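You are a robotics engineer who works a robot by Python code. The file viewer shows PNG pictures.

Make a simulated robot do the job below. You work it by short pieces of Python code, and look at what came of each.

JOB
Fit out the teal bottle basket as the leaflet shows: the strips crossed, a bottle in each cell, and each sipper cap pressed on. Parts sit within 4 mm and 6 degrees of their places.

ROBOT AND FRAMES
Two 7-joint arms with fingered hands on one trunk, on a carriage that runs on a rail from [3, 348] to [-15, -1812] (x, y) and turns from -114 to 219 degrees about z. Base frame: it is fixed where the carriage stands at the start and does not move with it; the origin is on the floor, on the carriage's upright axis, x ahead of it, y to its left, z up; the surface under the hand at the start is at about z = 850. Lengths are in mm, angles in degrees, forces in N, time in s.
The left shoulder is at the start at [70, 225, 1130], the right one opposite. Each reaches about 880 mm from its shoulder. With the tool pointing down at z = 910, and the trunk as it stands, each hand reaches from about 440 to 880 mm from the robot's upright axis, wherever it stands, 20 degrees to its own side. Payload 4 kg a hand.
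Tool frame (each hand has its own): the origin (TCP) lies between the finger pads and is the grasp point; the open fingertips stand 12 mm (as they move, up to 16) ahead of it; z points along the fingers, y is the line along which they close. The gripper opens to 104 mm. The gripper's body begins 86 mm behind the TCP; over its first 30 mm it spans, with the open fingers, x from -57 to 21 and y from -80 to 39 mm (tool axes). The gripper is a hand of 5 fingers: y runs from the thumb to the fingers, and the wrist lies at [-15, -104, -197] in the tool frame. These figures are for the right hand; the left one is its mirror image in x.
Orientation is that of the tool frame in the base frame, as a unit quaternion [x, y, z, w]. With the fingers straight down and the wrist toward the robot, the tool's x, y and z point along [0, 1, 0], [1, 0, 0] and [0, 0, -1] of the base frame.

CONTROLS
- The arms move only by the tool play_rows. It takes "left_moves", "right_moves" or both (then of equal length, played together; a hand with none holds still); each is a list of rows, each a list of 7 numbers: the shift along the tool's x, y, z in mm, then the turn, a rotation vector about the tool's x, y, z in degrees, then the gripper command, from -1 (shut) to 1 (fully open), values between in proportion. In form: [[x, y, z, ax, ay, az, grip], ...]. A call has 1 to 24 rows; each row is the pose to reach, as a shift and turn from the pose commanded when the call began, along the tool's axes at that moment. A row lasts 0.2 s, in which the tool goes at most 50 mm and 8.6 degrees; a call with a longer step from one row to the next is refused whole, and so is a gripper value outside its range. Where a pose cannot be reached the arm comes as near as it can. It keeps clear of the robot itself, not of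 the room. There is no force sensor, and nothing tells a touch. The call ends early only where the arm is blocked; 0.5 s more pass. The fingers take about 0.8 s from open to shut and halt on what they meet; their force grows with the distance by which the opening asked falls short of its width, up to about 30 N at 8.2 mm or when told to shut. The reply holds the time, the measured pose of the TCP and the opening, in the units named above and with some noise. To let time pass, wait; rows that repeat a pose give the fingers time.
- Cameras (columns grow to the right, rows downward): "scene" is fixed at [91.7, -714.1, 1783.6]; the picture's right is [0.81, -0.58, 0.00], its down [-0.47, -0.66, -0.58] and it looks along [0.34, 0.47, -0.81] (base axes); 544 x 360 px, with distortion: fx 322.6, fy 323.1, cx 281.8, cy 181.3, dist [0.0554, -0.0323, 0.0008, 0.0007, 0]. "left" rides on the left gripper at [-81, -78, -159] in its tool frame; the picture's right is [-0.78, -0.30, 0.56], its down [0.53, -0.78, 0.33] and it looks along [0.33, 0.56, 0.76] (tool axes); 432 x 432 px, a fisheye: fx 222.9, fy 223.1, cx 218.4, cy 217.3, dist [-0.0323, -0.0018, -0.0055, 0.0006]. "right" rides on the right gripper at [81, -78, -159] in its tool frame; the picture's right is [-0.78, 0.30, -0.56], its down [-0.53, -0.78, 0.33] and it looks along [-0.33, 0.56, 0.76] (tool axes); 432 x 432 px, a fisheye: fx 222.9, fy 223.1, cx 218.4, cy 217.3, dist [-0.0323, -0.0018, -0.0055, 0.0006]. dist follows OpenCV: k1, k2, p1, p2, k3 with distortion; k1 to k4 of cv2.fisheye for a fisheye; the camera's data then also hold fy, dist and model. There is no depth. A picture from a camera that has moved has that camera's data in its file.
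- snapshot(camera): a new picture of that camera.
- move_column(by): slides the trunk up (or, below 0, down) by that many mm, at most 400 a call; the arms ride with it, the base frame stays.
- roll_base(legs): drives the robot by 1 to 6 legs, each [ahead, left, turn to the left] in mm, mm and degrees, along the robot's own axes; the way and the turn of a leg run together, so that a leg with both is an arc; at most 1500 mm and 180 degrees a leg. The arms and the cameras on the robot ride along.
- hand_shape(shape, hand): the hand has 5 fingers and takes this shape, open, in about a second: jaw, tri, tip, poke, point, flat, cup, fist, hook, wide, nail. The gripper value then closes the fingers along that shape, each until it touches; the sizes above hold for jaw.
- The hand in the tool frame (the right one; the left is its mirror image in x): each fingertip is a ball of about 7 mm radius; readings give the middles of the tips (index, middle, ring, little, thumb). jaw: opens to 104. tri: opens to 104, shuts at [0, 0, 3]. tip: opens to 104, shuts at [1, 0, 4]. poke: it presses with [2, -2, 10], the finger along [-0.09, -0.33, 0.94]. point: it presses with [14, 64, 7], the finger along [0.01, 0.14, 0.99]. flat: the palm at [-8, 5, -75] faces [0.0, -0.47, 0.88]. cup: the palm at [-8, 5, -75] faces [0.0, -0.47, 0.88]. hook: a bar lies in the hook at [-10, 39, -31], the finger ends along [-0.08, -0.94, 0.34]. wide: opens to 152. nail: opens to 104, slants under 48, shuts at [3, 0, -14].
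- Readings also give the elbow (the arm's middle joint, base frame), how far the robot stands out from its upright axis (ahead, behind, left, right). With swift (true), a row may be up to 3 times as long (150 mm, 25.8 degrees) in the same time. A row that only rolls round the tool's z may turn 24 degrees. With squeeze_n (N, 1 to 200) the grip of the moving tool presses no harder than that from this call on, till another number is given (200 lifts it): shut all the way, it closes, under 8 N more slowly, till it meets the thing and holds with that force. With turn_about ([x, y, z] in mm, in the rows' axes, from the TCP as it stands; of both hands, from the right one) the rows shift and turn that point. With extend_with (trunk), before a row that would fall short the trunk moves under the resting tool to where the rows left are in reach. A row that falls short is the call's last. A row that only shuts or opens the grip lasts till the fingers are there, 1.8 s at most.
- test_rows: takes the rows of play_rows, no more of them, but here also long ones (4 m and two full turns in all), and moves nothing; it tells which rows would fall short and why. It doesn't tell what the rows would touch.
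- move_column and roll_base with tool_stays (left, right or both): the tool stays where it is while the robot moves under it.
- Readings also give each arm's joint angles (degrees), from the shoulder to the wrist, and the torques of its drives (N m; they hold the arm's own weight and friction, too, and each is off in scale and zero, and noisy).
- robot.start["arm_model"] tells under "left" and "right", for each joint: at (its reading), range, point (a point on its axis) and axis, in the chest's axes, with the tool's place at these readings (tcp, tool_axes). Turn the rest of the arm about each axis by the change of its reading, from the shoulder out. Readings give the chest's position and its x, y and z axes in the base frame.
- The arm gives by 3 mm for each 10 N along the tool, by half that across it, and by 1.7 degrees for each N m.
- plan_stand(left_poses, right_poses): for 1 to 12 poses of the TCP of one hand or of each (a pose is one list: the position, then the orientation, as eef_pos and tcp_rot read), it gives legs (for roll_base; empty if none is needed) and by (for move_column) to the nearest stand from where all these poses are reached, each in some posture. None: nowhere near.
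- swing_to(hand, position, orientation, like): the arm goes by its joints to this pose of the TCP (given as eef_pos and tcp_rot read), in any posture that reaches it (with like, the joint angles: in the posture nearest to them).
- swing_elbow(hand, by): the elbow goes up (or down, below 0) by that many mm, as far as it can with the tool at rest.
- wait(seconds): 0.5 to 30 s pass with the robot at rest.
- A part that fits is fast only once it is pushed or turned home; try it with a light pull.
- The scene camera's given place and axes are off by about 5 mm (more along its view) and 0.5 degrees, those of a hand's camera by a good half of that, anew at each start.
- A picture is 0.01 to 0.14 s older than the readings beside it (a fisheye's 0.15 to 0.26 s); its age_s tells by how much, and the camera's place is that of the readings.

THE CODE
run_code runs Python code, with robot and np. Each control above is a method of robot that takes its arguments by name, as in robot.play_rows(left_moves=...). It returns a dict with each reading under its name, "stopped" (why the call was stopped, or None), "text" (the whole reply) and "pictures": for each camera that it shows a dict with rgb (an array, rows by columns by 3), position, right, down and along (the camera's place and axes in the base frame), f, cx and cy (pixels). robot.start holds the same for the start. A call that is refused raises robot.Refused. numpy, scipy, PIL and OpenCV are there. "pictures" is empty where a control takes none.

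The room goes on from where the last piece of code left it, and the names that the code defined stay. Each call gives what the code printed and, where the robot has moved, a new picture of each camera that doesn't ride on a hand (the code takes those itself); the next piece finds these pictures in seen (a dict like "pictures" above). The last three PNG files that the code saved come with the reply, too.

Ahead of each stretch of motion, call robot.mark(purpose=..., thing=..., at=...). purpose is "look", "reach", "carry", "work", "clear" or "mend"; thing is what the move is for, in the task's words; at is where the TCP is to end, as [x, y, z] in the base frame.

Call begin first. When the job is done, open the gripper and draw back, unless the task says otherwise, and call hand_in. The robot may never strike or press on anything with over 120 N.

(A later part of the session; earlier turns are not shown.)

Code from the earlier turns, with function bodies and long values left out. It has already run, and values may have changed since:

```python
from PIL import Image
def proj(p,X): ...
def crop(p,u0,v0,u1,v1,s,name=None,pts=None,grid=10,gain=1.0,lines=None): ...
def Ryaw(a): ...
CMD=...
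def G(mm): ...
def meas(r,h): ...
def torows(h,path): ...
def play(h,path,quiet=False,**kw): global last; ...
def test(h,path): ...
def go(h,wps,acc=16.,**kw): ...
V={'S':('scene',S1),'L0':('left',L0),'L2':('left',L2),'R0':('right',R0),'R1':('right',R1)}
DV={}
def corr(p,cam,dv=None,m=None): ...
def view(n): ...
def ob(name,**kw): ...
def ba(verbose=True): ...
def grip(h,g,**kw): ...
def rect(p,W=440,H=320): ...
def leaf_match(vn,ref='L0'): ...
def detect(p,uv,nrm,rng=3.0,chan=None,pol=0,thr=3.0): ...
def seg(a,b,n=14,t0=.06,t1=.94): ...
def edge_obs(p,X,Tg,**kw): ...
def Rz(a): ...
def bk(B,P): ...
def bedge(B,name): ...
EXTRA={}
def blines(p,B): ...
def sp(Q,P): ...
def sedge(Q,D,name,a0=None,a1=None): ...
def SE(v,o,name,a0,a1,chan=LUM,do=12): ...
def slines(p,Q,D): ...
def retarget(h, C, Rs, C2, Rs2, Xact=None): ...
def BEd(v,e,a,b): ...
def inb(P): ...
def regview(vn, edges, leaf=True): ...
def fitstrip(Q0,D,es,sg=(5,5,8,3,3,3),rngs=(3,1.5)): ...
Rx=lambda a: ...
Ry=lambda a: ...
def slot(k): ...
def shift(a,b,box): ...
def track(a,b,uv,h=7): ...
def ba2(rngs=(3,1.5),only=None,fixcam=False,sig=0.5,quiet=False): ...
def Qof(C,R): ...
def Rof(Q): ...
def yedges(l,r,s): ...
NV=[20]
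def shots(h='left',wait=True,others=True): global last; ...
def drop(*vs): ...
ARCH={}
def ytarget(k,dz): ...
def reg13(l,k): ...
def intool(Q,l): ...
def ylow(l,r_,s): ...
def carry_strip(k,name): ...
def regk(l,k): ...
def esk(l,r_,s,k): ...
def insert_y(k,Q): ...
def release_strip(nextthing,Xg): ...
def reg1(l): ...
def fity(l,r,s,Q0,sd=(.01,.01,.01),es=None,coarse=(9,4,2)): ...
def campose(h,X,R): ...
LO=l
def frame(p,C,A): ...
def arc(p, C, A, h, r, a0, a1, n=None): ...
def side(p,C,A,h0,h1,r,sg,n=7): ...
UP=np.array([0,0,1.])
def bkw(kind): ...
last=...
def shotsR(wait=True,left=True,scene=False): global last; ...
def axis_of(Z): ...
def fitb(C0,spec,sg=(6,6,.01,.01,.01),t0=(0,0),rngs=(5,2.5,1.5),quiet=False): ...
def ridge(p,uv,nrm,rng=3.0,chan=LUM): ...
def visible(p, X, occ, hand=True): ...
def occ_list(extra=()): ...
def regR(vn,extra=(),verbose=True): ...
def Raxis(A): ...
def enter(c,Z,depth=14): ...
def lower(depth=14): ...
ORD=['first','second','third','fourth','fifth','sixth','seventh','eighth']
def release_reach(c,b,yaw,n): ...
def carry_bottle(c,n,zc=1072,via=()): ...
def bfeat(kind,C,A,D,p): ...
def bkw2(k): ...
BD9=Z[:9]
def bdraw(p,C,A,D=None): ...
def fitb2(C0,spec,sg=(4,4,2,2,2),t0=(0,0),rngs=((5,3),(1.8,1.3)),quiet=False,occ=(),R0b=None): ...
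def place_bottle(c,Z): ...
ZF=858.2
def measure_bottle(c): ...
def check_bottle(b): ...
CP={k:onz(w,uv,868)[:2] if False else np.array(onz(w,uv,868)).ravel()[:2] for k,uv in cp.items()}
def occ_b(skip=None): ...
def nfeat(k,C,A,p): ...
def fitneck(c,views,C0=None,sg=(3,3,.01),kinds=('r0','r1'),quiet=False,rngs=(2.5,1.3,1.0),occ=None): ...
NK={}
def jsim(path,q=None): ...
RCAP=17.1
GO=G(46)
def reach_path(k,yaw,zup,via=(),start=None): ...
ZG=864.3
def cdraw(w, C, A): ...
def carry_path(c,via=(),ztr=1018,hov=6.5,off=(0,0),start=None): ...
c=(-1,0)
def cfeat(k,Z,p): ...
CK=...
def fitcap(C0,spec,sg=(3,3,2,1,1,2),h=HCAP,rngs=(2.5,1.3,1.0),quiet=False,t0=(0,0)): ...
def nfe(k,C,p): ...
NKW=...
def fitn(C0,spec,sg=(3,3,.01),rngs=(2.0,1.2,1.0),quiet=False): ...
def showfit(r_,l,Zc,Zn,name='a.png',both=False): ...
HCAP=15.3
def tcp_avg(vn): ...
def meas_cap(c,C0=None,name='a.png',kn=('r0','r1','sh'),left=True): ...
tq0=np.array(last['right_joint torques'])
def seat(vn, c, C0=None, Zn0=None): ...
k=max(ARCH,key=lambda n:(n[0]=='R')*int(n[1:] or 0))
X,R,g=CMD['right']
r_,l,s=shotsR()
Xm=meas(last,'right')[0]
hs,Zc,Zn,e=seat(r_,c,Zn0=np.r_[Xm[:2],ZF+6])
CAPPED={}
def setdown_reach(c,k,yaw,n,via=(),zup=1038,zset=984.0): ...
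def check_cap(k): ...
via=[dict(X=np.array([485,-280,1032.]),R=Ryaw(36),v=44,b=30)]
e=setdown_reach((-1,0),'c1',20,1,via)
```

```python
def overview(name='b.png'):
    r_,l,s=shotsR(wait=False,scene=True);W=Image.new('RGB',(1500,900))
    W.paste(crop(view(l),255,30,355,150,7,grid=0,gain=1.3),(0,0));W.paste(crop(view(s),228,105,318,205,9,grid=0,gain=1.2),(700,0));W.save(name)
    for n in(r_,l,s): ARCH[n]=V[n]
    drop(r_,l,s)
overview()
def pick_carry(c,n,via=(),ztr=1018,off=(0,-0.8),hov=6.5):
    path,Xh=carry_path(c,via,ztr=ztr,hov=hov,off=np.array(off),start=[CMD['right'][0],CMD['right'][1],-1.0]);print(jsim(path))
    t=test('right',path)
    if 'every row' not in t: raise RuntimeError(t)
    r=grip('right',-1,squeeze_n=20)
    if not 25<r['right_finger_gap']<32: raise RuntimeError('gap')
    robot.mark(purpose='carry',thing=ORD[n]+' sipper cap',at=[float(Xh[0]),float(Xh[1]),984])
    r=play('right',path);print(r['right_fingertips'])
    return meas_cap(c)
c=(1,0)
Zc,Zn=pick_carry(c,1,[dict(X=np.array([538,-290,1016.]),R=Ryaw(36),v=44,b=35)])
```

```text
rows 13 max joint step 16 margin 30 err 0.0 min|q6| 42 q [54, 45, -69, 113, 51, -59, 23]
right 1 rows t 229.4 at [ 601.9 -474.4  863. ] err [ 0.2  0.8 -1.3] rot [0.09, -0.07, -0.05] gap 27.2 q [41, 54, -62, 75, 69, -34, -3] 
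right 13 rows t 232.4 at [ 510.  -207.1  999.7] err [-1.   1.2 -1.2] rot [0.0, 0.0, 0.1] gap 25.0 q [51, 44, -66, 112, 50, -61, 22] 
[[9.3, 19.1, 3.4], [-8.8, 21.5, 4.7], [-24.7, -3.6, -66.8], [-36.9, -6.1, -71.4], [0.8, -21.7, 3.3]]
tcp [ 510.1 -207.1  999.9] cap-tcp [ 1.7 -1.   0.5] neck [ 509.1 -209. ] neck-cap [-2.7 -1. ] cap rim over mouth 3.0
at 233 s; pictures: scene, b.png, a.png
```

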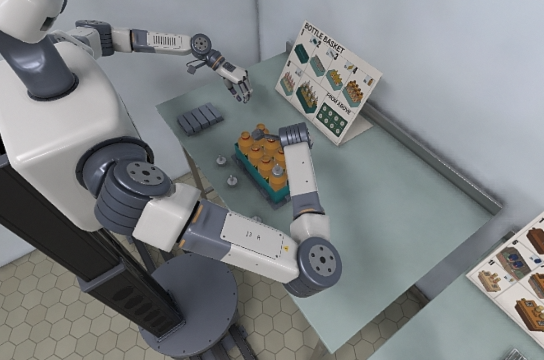

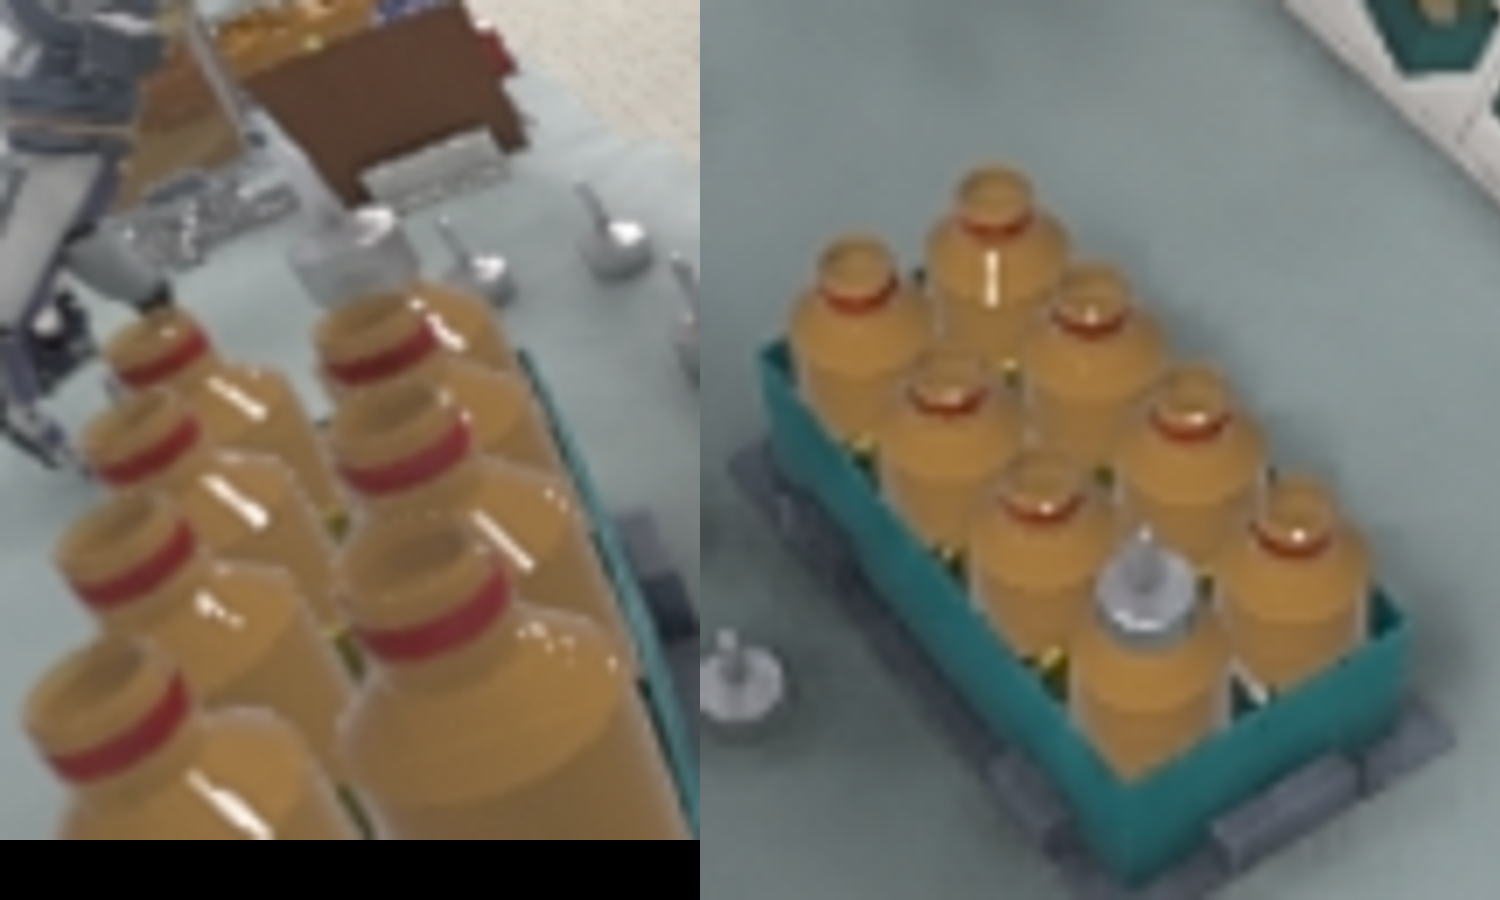

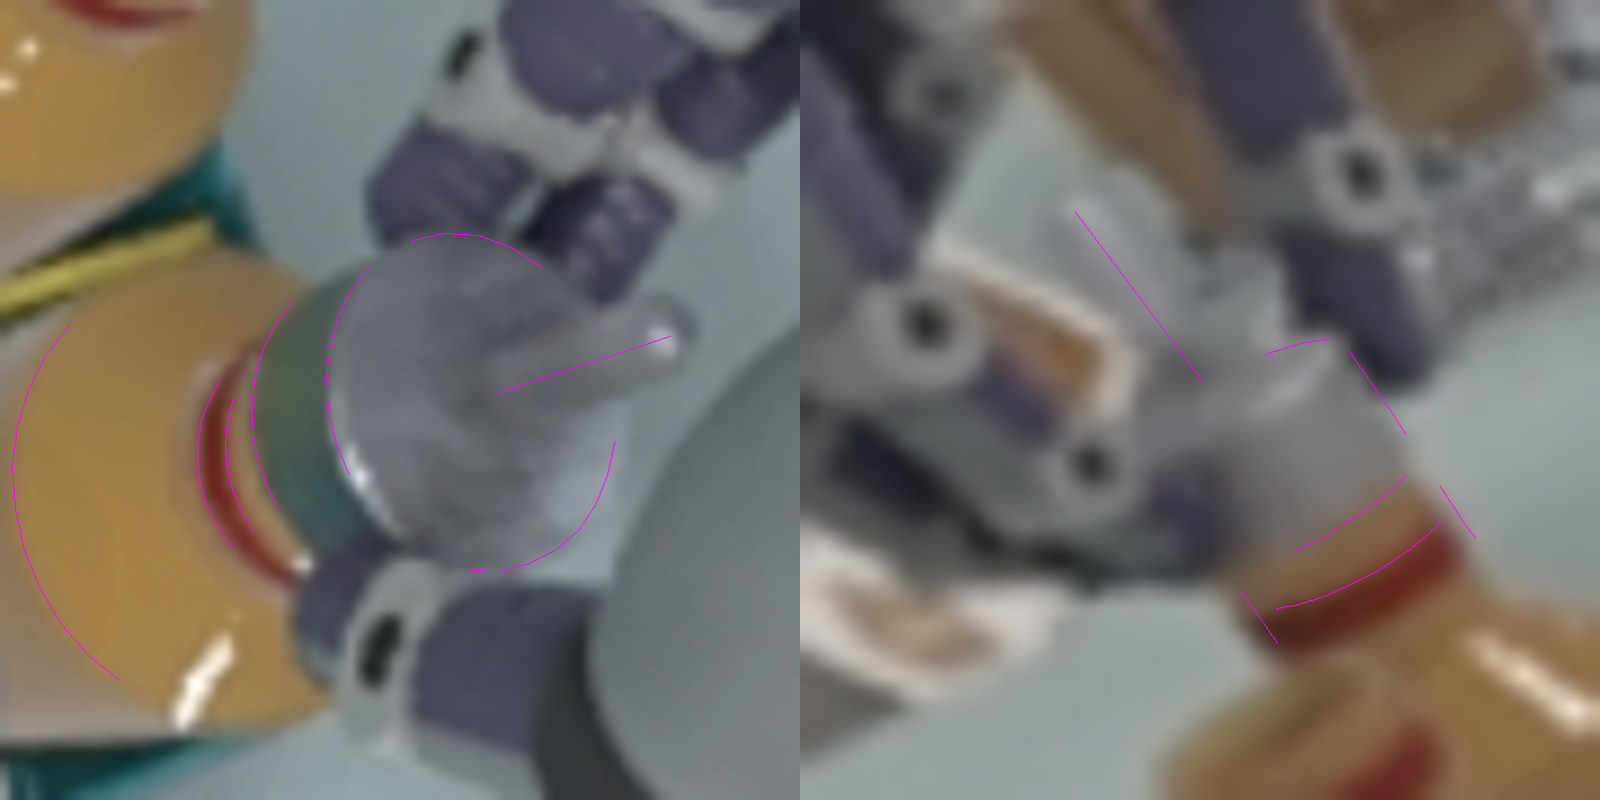

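```python
def relfit(r_,l,Cn,kn=('r0','r1','sh'),kl=('Lr1','LsR','LsL'),kc=('Lb','Ls'),quiet=True,zc=None):
    p=V[r_][1];Xt=p['position']-Ryaw(42)@np.array([81,-78,-159.])
    Z=np.r_[Xt+[0.6,0,0.8],Cn,0,0];pm=Z.copy()
    cz=lambda Z,s=0:np.r_[Z[:3]+s*np.array([Z[6],0,Z[7]]),0,0,HCAP];nz=lambda Z,s=0:Z[3:6]+s*np.array([Z[6],0,Z[7]])
    es=[(r_,(lambda Z,p,k=k:cfeat(k,cz(Z),p)),CK[k]) for k in('tn','tf','tg','b')]+[(r_,(lambda Z,p,k=k:nfe(k,nz(Z),p)),NKW[k]) for k in kn]
    sg=np.array([3,3,.7,3,3,.7,2,1.5])
    EXTRA['tmp']=[Z,pm,sg*[1,1,.01,1,1,.01,1,1],es];ba2(rngs=(2.5,1.3),only=['tmp'],fixcam=True,quiet=True);Z=EXTRA.pop('tmp')[0];d0=Z[3:5]-Z[:2]
    es+=[(l,(lambda Z,p,k=k:cfeat(k,cz(Z,1),p)),CK[k]) for k in kc]+[(l,(lambda Z,p,k=k:nfe(k,nz(Z,1),p)),NKW[k]) for k in kl]
    Z[6]=1.0
    EXTRA['tmp']=[Z,pm,sg,es];ba2(rngs=(1.6,1.2,1.0),only=['tmp'],fixcam=True,quiet=quiet);Z=EXTRA.pop('tmp')[0]
    d=Z[3:5]-Z[:2];gap=Z[2]-HCAP-Z[5]-BD9[5]
    print('cam-tcp',Xt,'right only',d0,'both',d,'rim over mouth %.1f'%gap,'cap-tcp',Z[:3]-Xt,'left shift',Z[6:])
    return d,gap,cz(Z),nz(Z),Z
names=sorted([n for n in ARCH if n[0]=='R' and int(n[1:])>=64],key=lambda n:int(n[1:]));print(names)
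def recall(n):
    V['R%d'%n]=ARCH['R%d'%n];V['L%d'%n]=ARCH['L%d'%n];DV['L%d'%n]=DV[LO].copy();return 'R%d'%n,'L%d'%n
a,b=recall(64);relfit(a,b,np.array([444.5,-206,ZF]),quiet=False);drop(a,b)
a,b=recall(65);relfit(a,b,np.array([444.5,-207,ZF]),kn=('r0','sh'),kl=('LsR','LsL'),kc=('Ls',),quiet=False);drop(a,b)
a,b=recall(NV[0]);relfit(a,b,np.array([509.5,-208.5,ZF]),quiet=False);drop(a,b)
print(CMD['right'][0])
```

```text
['R64', 'R65', 'R66', 'R67', 'R68', 'R69', 'R70', 'R71']
tmp [445.54, -205.48, 1001.7, 444.08, -205.92, 859.01, 1.96, 0.17] sd [0.34, 0.17, 0.52, 0.31, 0.25, 0.59, 0.43, 0.55]
     R64:7/-0.1/0.1 R64:7/-0.3/0.3 R64:4/-0.2/0.5 R64:8/0.0/0.2 R64:9/-0.1/0.1 R64:7/0.1/0.2 R64:10/-0.1/0.3 L64:6/-0.2/0.2 L64:4/-0.3/0.2 L64:8/0.2/0.2 L64:4/-0.0/0.1 L64:4/0.4/0.1
cam-tcp [ 444.7 -206.6 1000.5] right only [-1.4 -0.5] both [-1.5 -0.4] rim over mouth 3.5 cap-tcp [0.9 1.1 1.2] left shift [2.  0.2]
tmp [444.79, -206.66, 995.35, 444.41, -207.44, 857.94, 2.02, -0.0] sd [0.48, 0.16, 0.72, 0.33, 0.26, 0.65, 0.48, 1.5]
     R65:7/-0.2/0.4 R65:6/-0.4/0.2 R65:4/-0.2/0.3 R65:4/-0.0/0.4 R65:9/-0.1/0.2 R65:11/0.1/0.3 L65:4/0.0/0.1 L65:3/-0.3/0.2 L65:3/0.4/0.2
cam-tcp [ 444.8 -208.   993.3] right only [-1.1 -0.5] both [-0.4 -0.8] rim over mouth -1.8 cap-tcp [0.  1.3 2.1] left shift [ 2. -0.]
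tmp [510.5, -208.35, 1002.45, 508.54, -208.98, 859.55, 2.41, -1.26] sd [0.35, 0.16, 0.52, 0.34, 0.26, 0.66, 0.45, 0.61]
     R71:7/-0.0/0.1 R71:5/-0.5/0.3 R71:5/-0.3/0.3 R71:9/-0.1/0.2 R71:9/0.0/0.2 R71:7/0.0/0.1 R71:10/-0.1/0.3 L71:6/-0.3/0.1 L71:4/-0.2/0.2 L71:8/0.2/0.2 L71:4/-0.1/0.1 L71:4/0.4/0.1
cam-tcp [ 510.2 -209.  1001.5] right only [-1.5 -0.7] both [-2.  -0.6] rim over mouth 3.7 cap-tcp [0.3 0.7 1. ] left shift [ 2.4 -1.3]
[ 511.  -208.3 1000.9]
at 233 s; pictures: none, as the robot has not moved
```

```python
def press(c,d,n,zp=976.5):
    X,R,g=CMD['right'];xy=X[:2]+d
    robot.mark(purpose='work',thing=ORD[n]+' sipper cap',at=[float(xy[0]),float(xy[1]),984])
    tq0=np.array(last['right_joint torques'])
    zs=[X[2]-1.5,X[2]-4.5,X[2]-8.5,987.5,983,979,zp]
    r=play('right',[(np.r_[xy,z],R,g) for z in zs]);print('torque change',np.array(r['right_joint torques'])-tq0)
    return r
def pull(c):
    r_,_,_=shotsR(wait=False,left=False);hs0=seat(r_,c)[0];w0=view(r_);ARCH[r_]=V[r_];drop(r_)
    if meas(last,'right')[0][2]>985.5 or hs0>129.5:
        crop(w0,165,215,255,305,9,'a.png',grid=0,gain=1.3);raise RuntimeError('not home? seat %.1f'%hs0)
    X,R,g=CMD['right']
    play('right',[(np.r_[X[:2],z],R,g) for z in(983,988,990.5)])
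    r_,l,s=shotsR();Xm=meas(last,'right')[0]
    hs,Zc,Zn,e=seat(r_,c,Zn0=np.r_[Xm[:2],ZF+6]);print('seat pressed %.1f pulled %.1f'%(hs0,hs),e)
    showfit(r_,l,Zc,Zn,'c.png');wl=view(l);u,v=proj(wl,Zc[:3])[0].astype(int);hw=int(11000/np.linalg.norm(wl['position']-Zc[:3]))
    W=Image.new('RGB',(1620,540))
    W.paste(crop(w0,165,215,255,305,6,grid=0,gain=1.3),(0,0));W.paste(crop(view(r_),165,215,255,305,6,grid=0,gain=1.3,lines=[proj(view(r_),nfe('sh',Zn,view(r_))[0])]),(540,0))
    W.paste(crop(wl,u-hw,v-hw,u+hw,v+hw,12,grid=0,gain=1.3).resize((540,540)),(1080,0));W.save('c.png')
    ARCH[r_]=V[r_];ARCH[l]=V[l];drop(r_,l);return hs0,hs
press(c,np.array([-1.4,-0.4]),1);pull(c)
```

```text
right 7 rows t 234.5 at [ 510.3 -206.6  983.4] err [0.7 2.1 6.9] rot [0.12, -0.3, 0.2] gap 26.1 q [49, 44, -66, 111, 48, -58, 21] 
torque change [-3.2 -0.6 -3.2 -1.7  0.1 -0.6 -0.1]
right 3 rows t 235.4 at [ 508.  -208.5  990.2] err [-1.6  0.2 -0.3] rot [-0.06, 0.15, 0.2] gap 25.7 q [50, 44, -66, 112, 49, -60, 21] 
seat pressed 128.0 pulled 128.7 [0.  0.2]
at 236 s; pictures: scene, c.png
```

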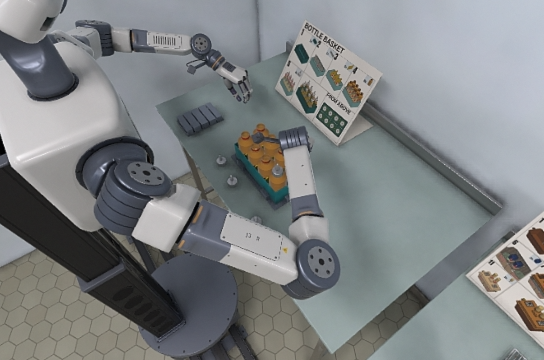

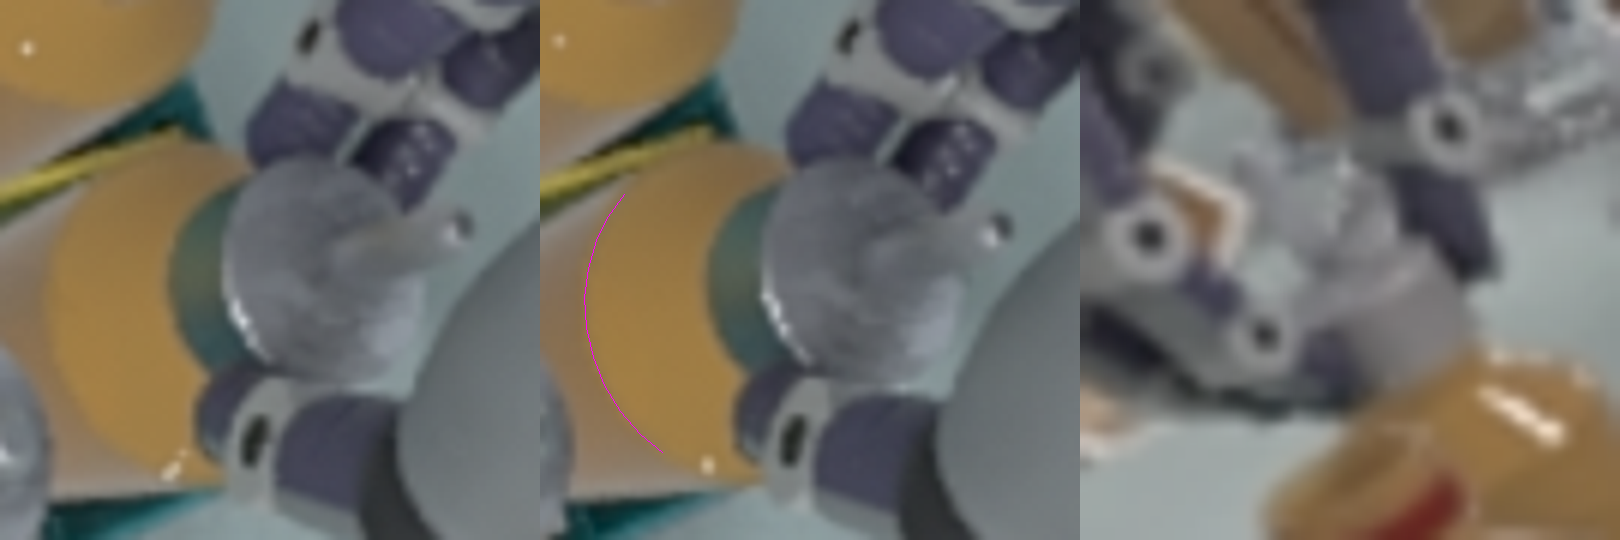

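```python
def renew(cells,ns):
    for n in ns: V['R%d'%n]=ARCH['R%d'%n]
    for cc in cells:
        out=[]
        for n in ns:
            try: out.append(fitneck(cc,['R%d'%n],C0=NK[cc],quiet=True,rngs=(3,1.5,1.0),occ=[])[:2])
            except Exception as ex: print('fail',cc,n)
        out=np.array(out);print(cc,'was',NK[cc][:2],'now',out.tolist() and np.round(out,1).tolist());NKR[cc]=np.median(out,0)
    drop(*['R%d'%n for n in ns])
NKR={}
renew([(-1,1),(1,1),(-1,2),(1,2),(-1,3),(1,3)],[64,65,68,71,NV[0]])
via=[dict(X=np.array([492,-285,1032.]),R=Ryaw(32),v=44,b=30)]
e=setdown_reach((1,0),'c3',10,2,via)
```

```text
(-1, 1) was [ 444.7 -143. ] now [[444.2, -141.4], [444.1, -142.8], [446.2, -142.0], [443.7, -143.4], [443.1, -143.0]]
(1, 1) was [ 511.5 -142.5] now [[511.1, -140.6], [510.9, -142.0], [513.6, -141.3], [510.7, -142.7], [509.7, -142.3]]
(-1, 2) was [445.3 -80.9] now [[444.7, -78.9], [444.7, -80.5], [446.7, -79.2], [444.4, -80.6], [443.8, -80.5]]
(1, 2) was [511.6 -79.5] now [[511.0, -77.5], [510.7, -79.2], [513.3, -77.6], [510.5, -79.0], [509.5, -79.1]]
(-1, 3) was [447.2 -16.4] now [[446.2, -14.4], [446.2, -16.1], [448.1, -14.2], [445.6, -15.3], [445.2, -15.9]]
(1, 3) was [510.9 -15.2] now [[509.8, -13.0], [509.7, -14.8], [512.3, -13.1], [509.6, -14.2], [508.7, -14.7]]
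rows 15 max joint step 10 margin 20 err 0.0 min|q6| 26 q [10, 78, -52, 109, 27, -26, 51]
right 2 rows t 236.6 at [ 510.  -208.   983.7] err [ 0.4  0.7 -0.3] rot [0.05, 0.1, 0.2] gap 25.7 q [49, 44, -66, 112, 48, -59, 21] 
right 15 rows t 241.4 at [ 422.  -499.2  864.5] err [0.9 1.3 0.2] rot [0.0, 0.0, -0.02] gap 45.7 q [19, 79, -63, 108, 23, -25, 57] 
cap rel. tcp [-1.7 -1.1]
at 241 s; pictures: scene, a.png
```

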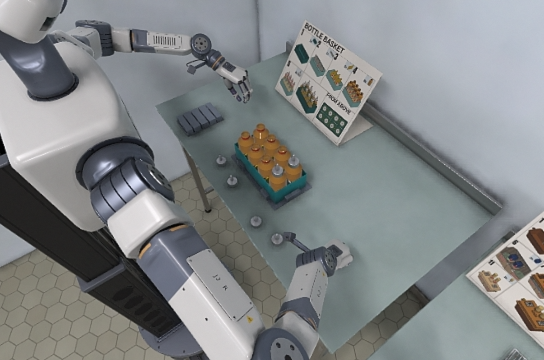

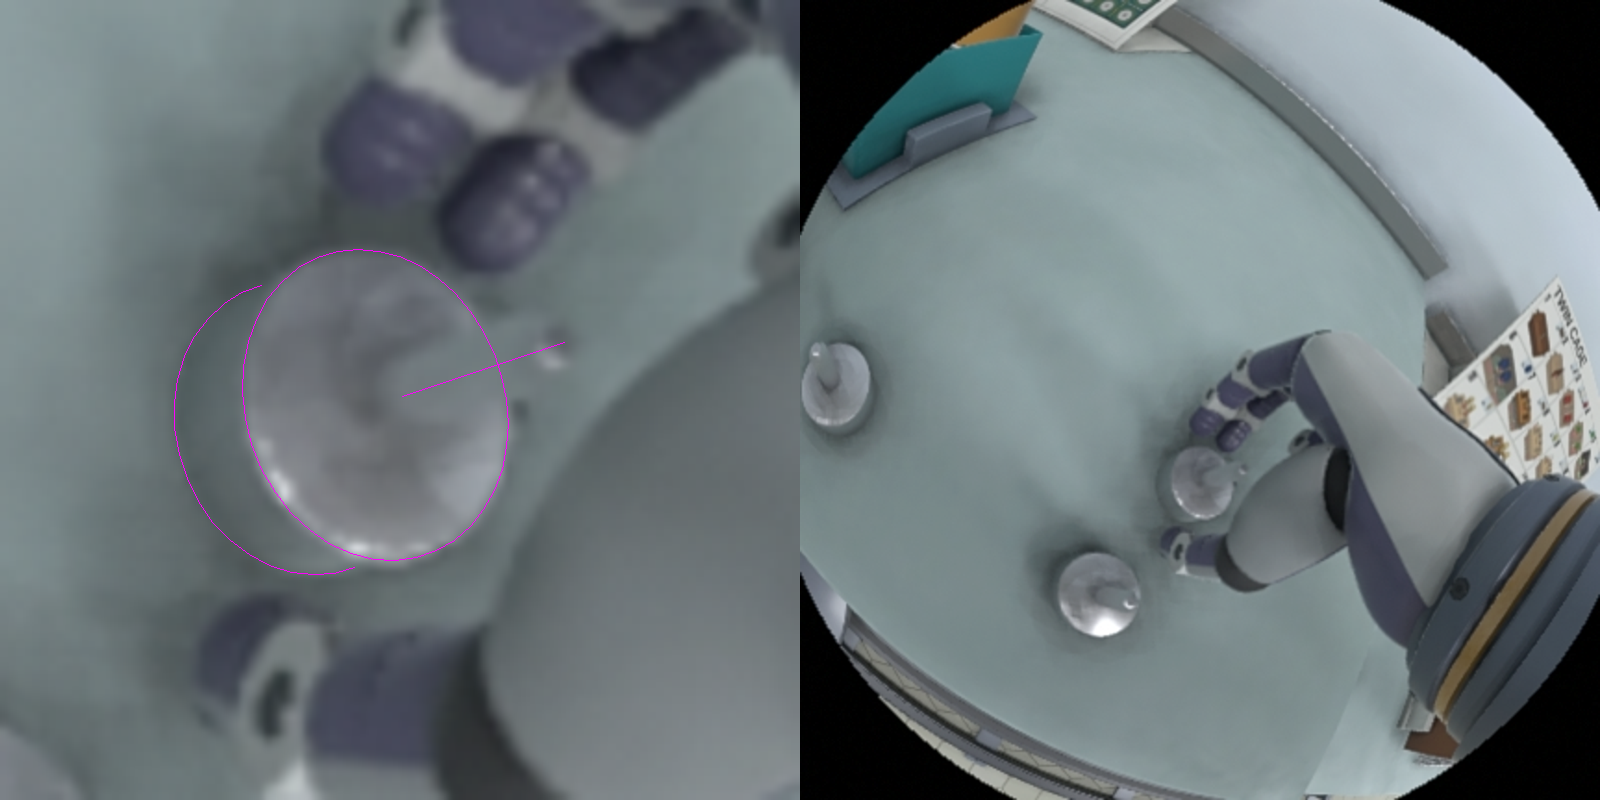

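```python
for cc in NKR: NK[cc]=np.r_[NKR[cc],ZF]
def pick_carry(c,n,via=(),ztr=1018,off=(-0.2,-1.0),hov=7.0):
    path,Xh=carry_path(c,via,ztr=ztr,hov=hov,off=np.array(off),start=[CMD['right'][0],CMD['right'][1],-1.0]);js=jsim(path);print(js)
    if float(js.split('margin ')[1].split()[0])<3: raise RuntimeError('margin')
    t=test('right',path)
    if 'every row' not in t: raise RuntimeError(t)
    r=grip('right',-1,squeeze_n=20)
    if not 24<r['right_finger_gap']<32: raise RuntimeError('gap')
    robot.mark(purpose='carry',thing=ORD[n]+' sipper cap',at=[float(Xh[0]),float(Xh[1]),984])
    r=play('right',path);print(r['right_fingertips'])
    r_,l,s=shotsR();d,gap,Zc,Zn,Z=relfit(r_,l,NK[c],quiet=False)
    showfit(r_,l,Zc,Zn);ARCH[r_]=V[r_];ARCH[l]=V[l];drop(r_,l);return d
c=(-1,1)
d=pick_carry(c,2,[dict(X=np.array([440,-275,1043.]),R=Ryaw(34),v=44,b=35)],ztr=1043)
```

```text
rows 17 max joint step 11 margin 12 err 0.0 min|q6| 26 q [55, 39, -77, 123, 39, -67, 41]
right 1 rows t 243.0 at [ 422.  -499.1  864.7] err [0.9 1.4 0.4] rot [0.0, 0.0, -0.02] gap 26.9 q [19, 79, -63, 108, 23, -25, 57] 
right 17 rows t 246.8 at [ 444.5 -143.7 1001.6] err [0.6 0.1 0.2] rot [0.21, -0.09, -0.26] gap 26.5 q [48, 38, -69, 123, 38, -70, 36] 
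[[8.4, 20.0, 4.7], [-8.4, 20.2, 4.0], [-25.2, -4.9, -65.4], [-36.7, -5.5, -70.7], [0.0, -21.7, 3.1]]
tmp [443.87, -142.39, 1003.58, 443.6, -142.07, 858.98, 2.13, -0.24] sd [0.35, 0.16, 0.52, 0.3, 0.24, 0.57, 0.45, 0.54]
     R75:7/-0.1/0.2 R75:4/-0.4/0.3 R75:5/-0.3/0.2 R75:9/-0.0/0.2 R75:9/0.0/0.2 R75:7/-0.0/0.1 R75:11/-0.1/0.4 L75:6/-0.2/0.2 L75:3/-0.4/0.1 L75:7/0.2/0.1 L75:3/0.2/0.1 L75:2/0.4/0.2
cam-tcp [ 443.2 -143.8 1002.4] right only [-0.1  0.5] both [-0.3  0.3] rim over mouth 5.4 cap-tcp [0.7 1.4 1.2] left shift [ 2.1 -0.2]
at 247 s; pictures: scene, a.png
```

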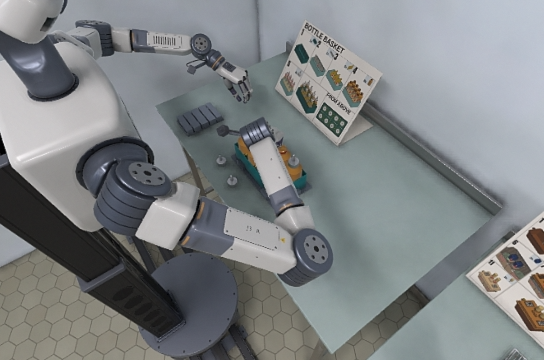

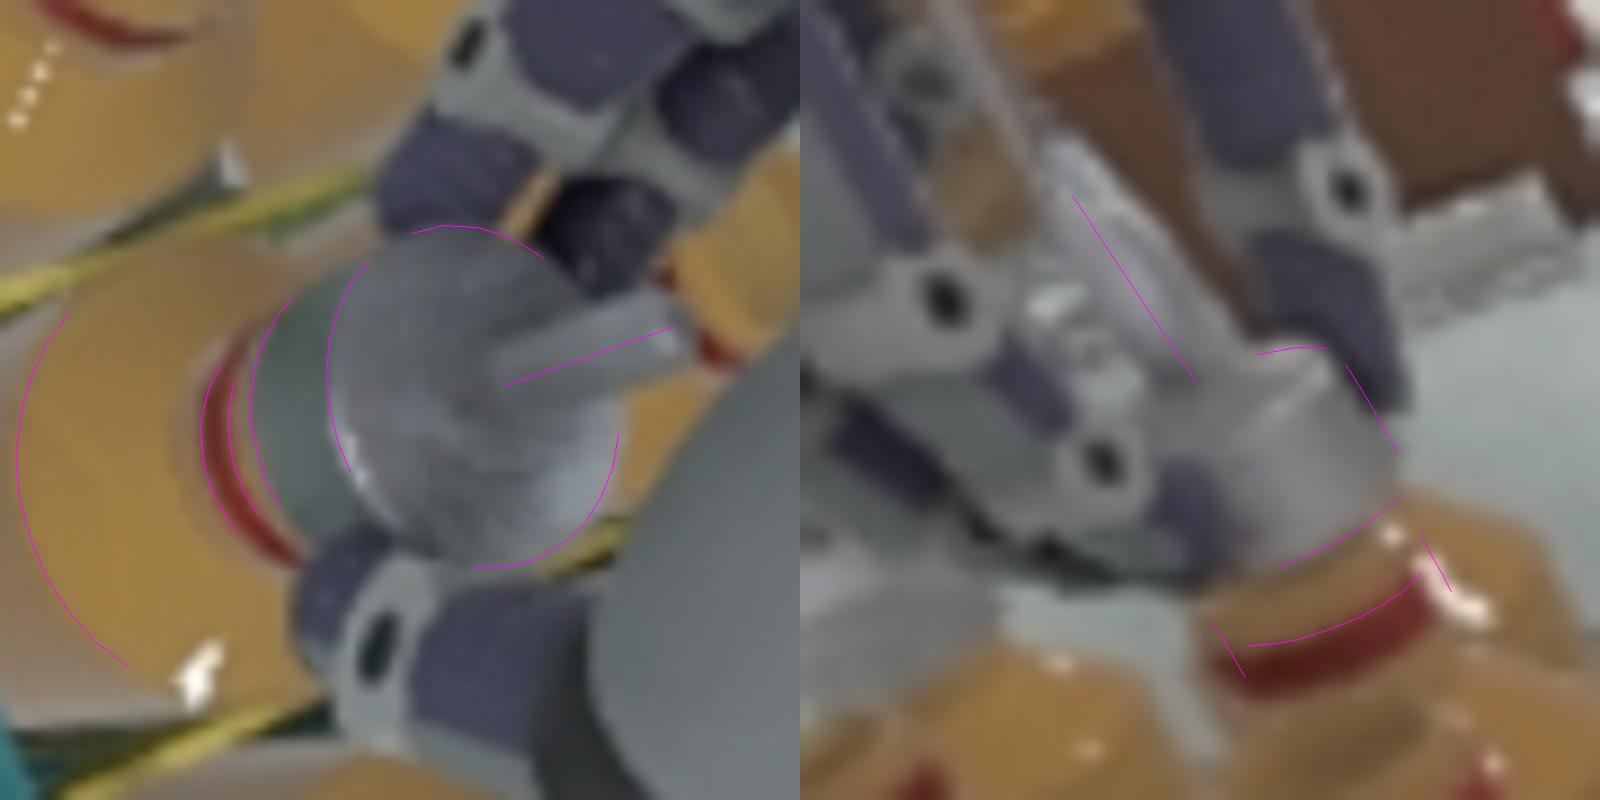

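```python
press(c,np.array([0.0,0.4]),2);pull(c)
```

```text
right 7 rows t 249.0 at [ 445.4 -142.6  982.8] err [1.5 0.8 6.3] rot [0.48, -0.34, -0.26] gap 26.7 q [46, 37, -70, 121, 35, -67, 36] 
torque change [-3.8  2.2 -3.4 -2.1  0.5 -0.7 -0.1]
right 3 rows t 249.8 at [ 442.5 -143.7  990.7] err [-1.4 -0.3  0.2] rot [0.06, -0.15, -0.16] gap 26.4 q [47, 37, -70, 122, 36, -69, 36] 
seat pressed 127.0 pulled 127.6 [0. 0.]
at 250 s; pictures: scene, c.png
```

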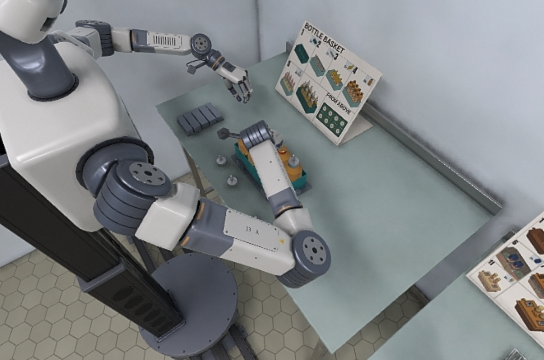

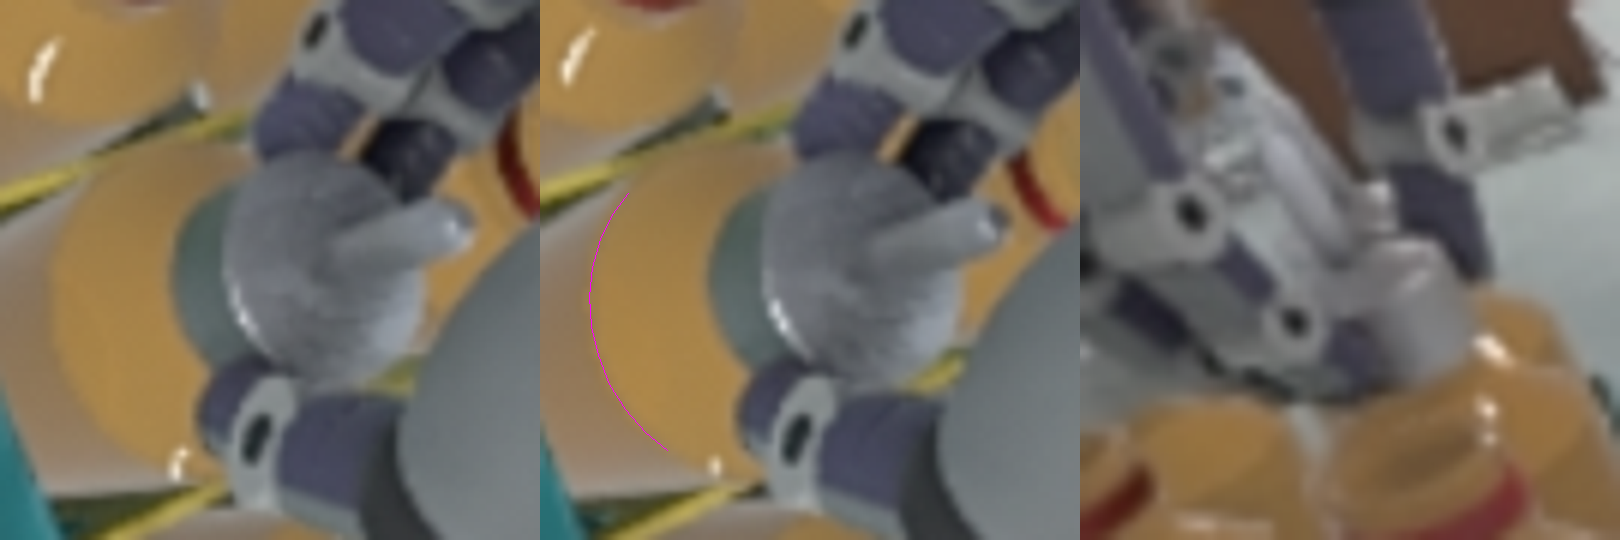

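```python
via=[dict(X=np.array([432,-268,1036.]),R=Ryaw(33),v=44,b=30)]
X,R,g=CMD['right'];pp=reach_path('c4',8,1040,via,start=[np.r_[X[:2],984],R,GO]);js=jsim(pp);print(js);print(np.array([p[0] for p in pp]).round())
assert float(js.split('margin ')[1].split()[0])>4
e=setdown_reach((-1,1),'c4',8,3,via,zup=1040)
```

```text
rows 16 max joint step 13 margin 8 err 0.0 min|q6| 28 q [3, 85, -58, 119, -3, -28, 83]
[[ 444. -143.  997.]
 [ 444. -143. 1019.]
 [ 442. -159. 1039.]
 [ 439. -199. 1038.]
 [ 434. -243. 1037.]
 [ 425. -285. 1028.]
 [ 411. -323. 1010.]
 [ 397. -361.  993.]
 [ 383. -399.  975.]
 [ 369. -437.  958.]
 [ 357. -469.  943.]
 [ 351. -484.  923.]
 [ 351. -486.  899.]
 [ 351. -486.  883.]
 [ 351. -486.  873.]
 [ 351. -486.  864.]]
rows 16 max joint step 13 margin 8 err 0.0 min|q6| 28 q [3, 85, -58, 119, -3, -28, 83]
right 2 rows t 251.0 at [ 443.9 -142.7  983.6] err [-0.   0.7 -0.4] rot [0.06, -0.15, -0.16] gap 26.4 q [46, 37, -70, 121, 35, -68, 36] 
right 16 rows t 256.1 at [ 349.8 -487.5  864.6] err [-0.8 -1.2  0.3] rot [0.17, -0.15, 0.19] gap 46.9 q [15, 86, -71, 119, -6, -28, 87] 
cap rel. tcp [1.6 3. ]
at 256 s; pictures: scene, a.png
```

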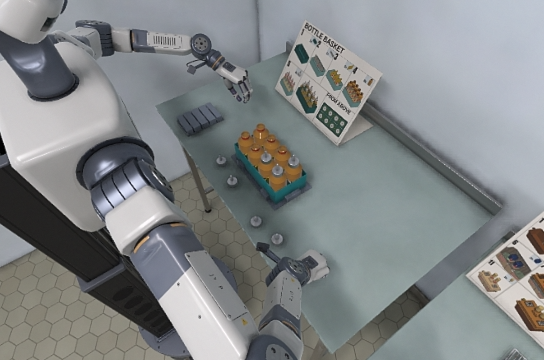

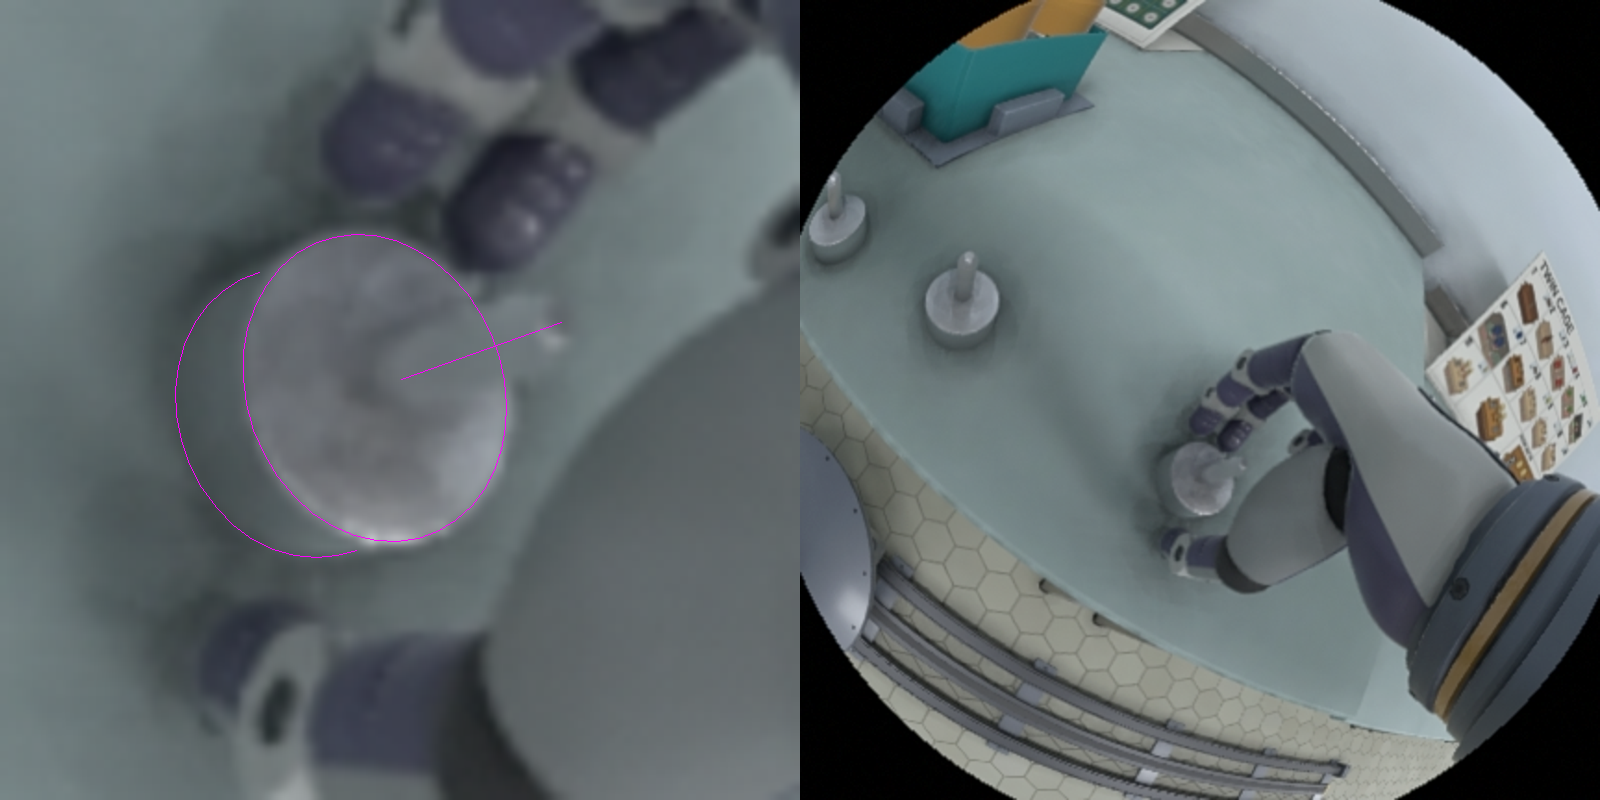

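```python
c=(1,1)
d=pick_carry(c,3,[dict(X=np.array([455,-275,1043.]),R=Ryaw(32),v=44,b=35)],ztr=1043,off=(-0.5,-0.8))
```

```text
rows 18 max joint step 13 margin 11 err 0.0 min|q6| 29 q [58, 35, -74, 110, 46, -63, 31]
right 1 rows t 257.9 at [ 349.9 -487.6  864.4] err [-0.7 -1.3  0.1] rot [0.17, -0.15, 0.11] gap 27.7 q [15, 86, -71, 119, -6, -28, 87] 
right 18 rows t 262.0 at [ 511.3 -142.7  999.9] err [ 0.9  0.1 -1.5] rot [-0.15, -0.06, -0.16] gap 26.0 q [52, 34, -68, 110, 44, -66, 28] 
[[9.6, 19.5, 3.6], [-9.0, 19.2, 4.1], [-24.6, -4.0, -65.4], [-37.2, -5.2, -70.3], [0.1, -23.6, 2.9]]
tmp [508.94, -140.7, 1000.59, 510.25, -141.5, 858.12, 1.97, 0.74] sd [0.36, 0.15, 0.53, 0.28, 0.25, 0.51, 0.4, 0.52]
     R79:7/-0.2/0.2 R79:7/-0.2/0.4 R79:4/-0.3/0.2 R79:3/0.2/0.2 R79:9/-0.1/0.2 R79:7/-0.1/0.1 R79:11/0.1/0.3 L79:6/-0.1/0.1 L79:5/-0.3/0.1 L79:8/0.1/0.1 L79:3/-0.1/0.1 L79:4/0.5/0.1
cam-tcp [ 510.1 -141.8  999. ] right only [ 0.4 -0.8] both [ 1.3 -0.8] rim over mouth 3.2 cap-tcp [-1.1  1.1  1.6] left shift [2.  0.7]
at 263 s; pictures: scene, a.png
```

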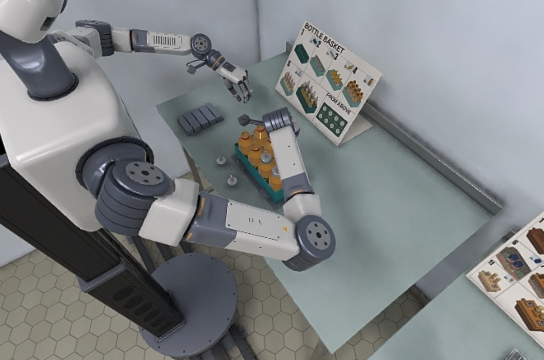

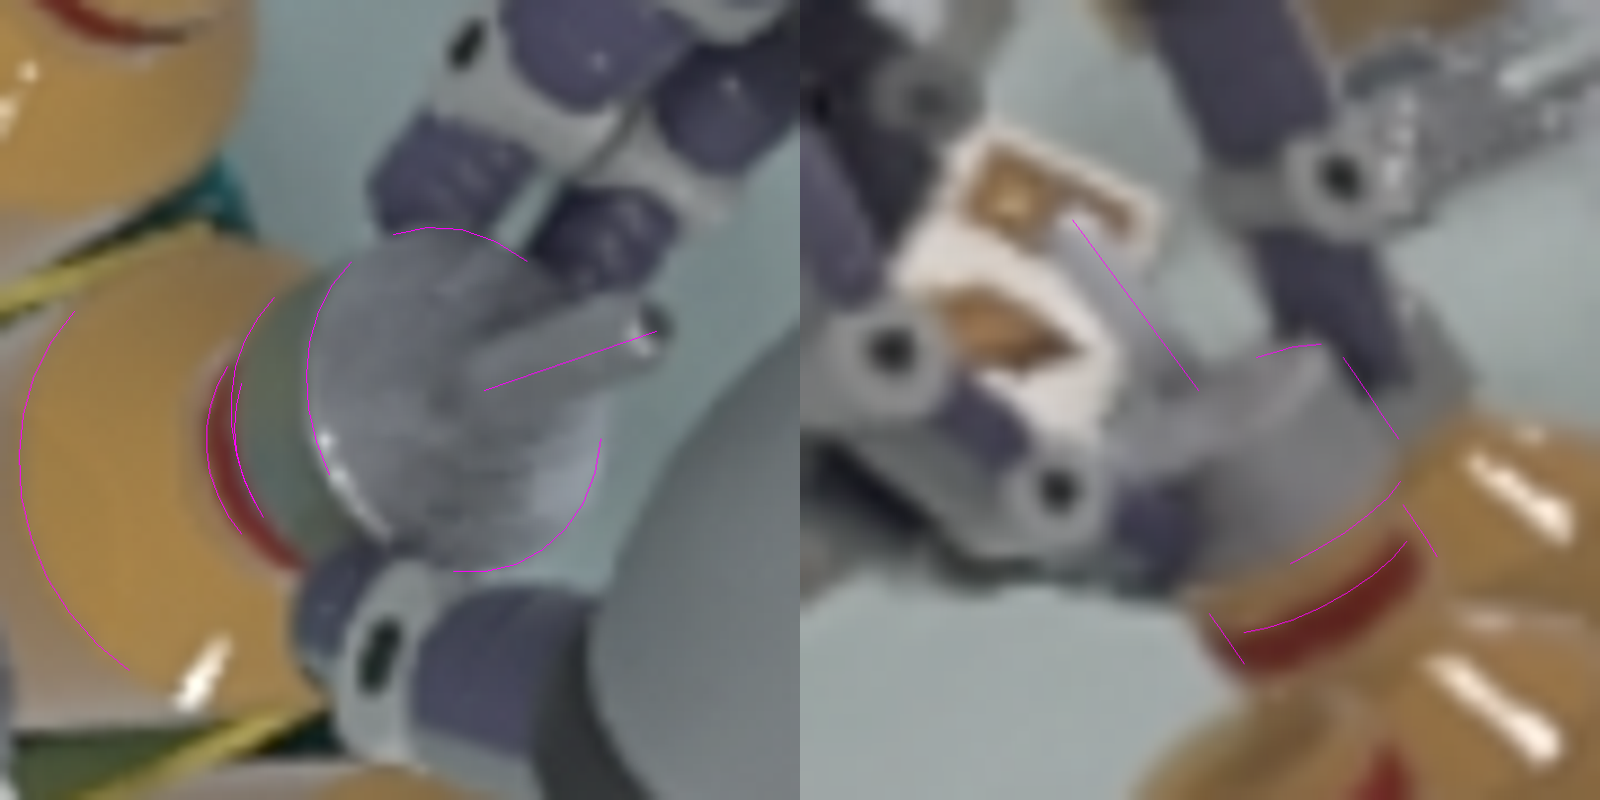

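```python
press(c,np.array([1.1,-0.6]),3);pull(c)
```

```text
right 7 rows t 264.1 at [ 512.7 -143.6  982.4] err [ 1.2 -0.2  5.9] rot [0.17, -0.45, -0.16] gap 27.2 q [50, 34, -68, 108, 42, -63, 27] 
torque change [-4.5  1.3 -4.  -2.1  0.5 -0.7 -0.1]
right 3 rows t 265.1 at [ 510.6 -142.9  989.7] err [-0.9  0.5 -0.8] rot [-0.09, -0.21, -0.05] gap 25.9 q [52, 34, -69, 109, 43, -64, 28] 
seat pressed 127.5 pulled 128.5 [0.1 0.7]
at 266 s; pictures: scene, c.png
```

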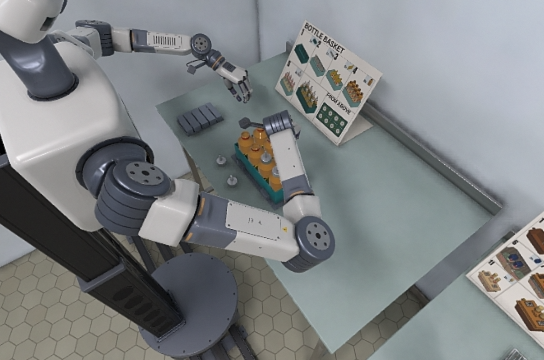

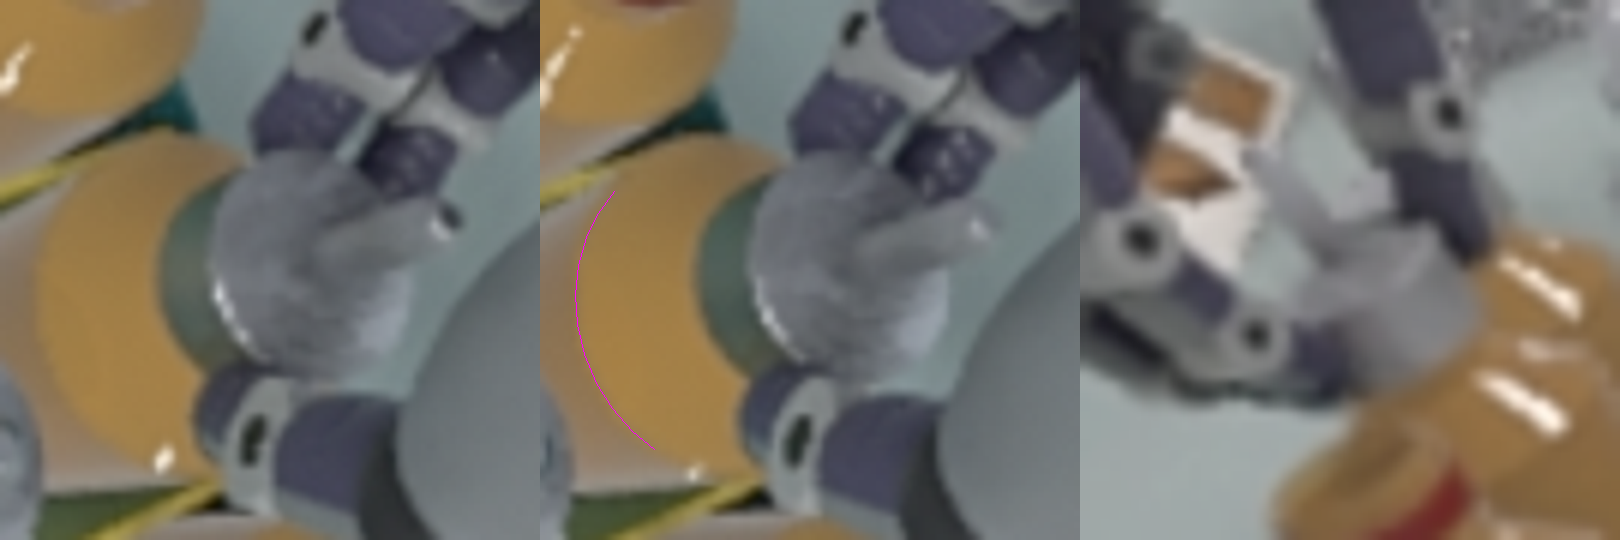

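```python
def precheck(k,yaw,zup,via):
    X,R,g=CMD['right'];pp=reach_path(k,yaw,zup,via,start=[np.r_[X[:2],984],R,GO]);js=jsim(pp);print(js);print(np.array([p[0] for p in pp]).round().astype(int).tolist())
    assert float(js.split('margin ')[1].split()[0])>3
via=[dict(X=np.array([424,-268,1035.]),R=Ryaw(40),v=44,b=28)]
precheck('c5',32,1040,via)
e=setdown_reach((1,1),'c5',32,4,via,zup=1040)
overview()
```

```text
rows 15 max joint step 13 margin 7 err 0.0 min|q6| 35 q [6, 71, -57, 125, 15, -35, 43]
[[511, -143, 997], [511, -143, 1017], [505, -153, 1039], [483, -184, 1038], [459, -218, 1037], [435, -253, 1035], [410, -282, 1018], [387, -304, 991], [364, -326, 964], [347, -343, 941], [341, -349, 919], [340, -350, 897], [340, -350, 882], [340, -350, 872], [340, -350, 864]]
rows 15 max joint step 13 margin 7 err 0.0 min|q6| 35 q [6, 71, -57, 125, 15, -35, 43]
right 2 rows t 266.2 at [ 510.  -143.2  985. ] err [-1.5  0.2  1. ] rot [-0.09, -0.21, -0.05] gap 25.3 q [51, 34, -69, 109, 42, -64, 28] 
right 15 rows t 271.1 at [ 338.6 -350.9  863. ] err [-1.7 -1.  -1.3] rot [0.36, -0.07, -0.15] gap 46.1 q [16, 73, -68, 125, 10, -34, 50] 
cap rel. tcp [0.8 1.4]
at 271 s; pictures: scene, a.png, b.png
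```

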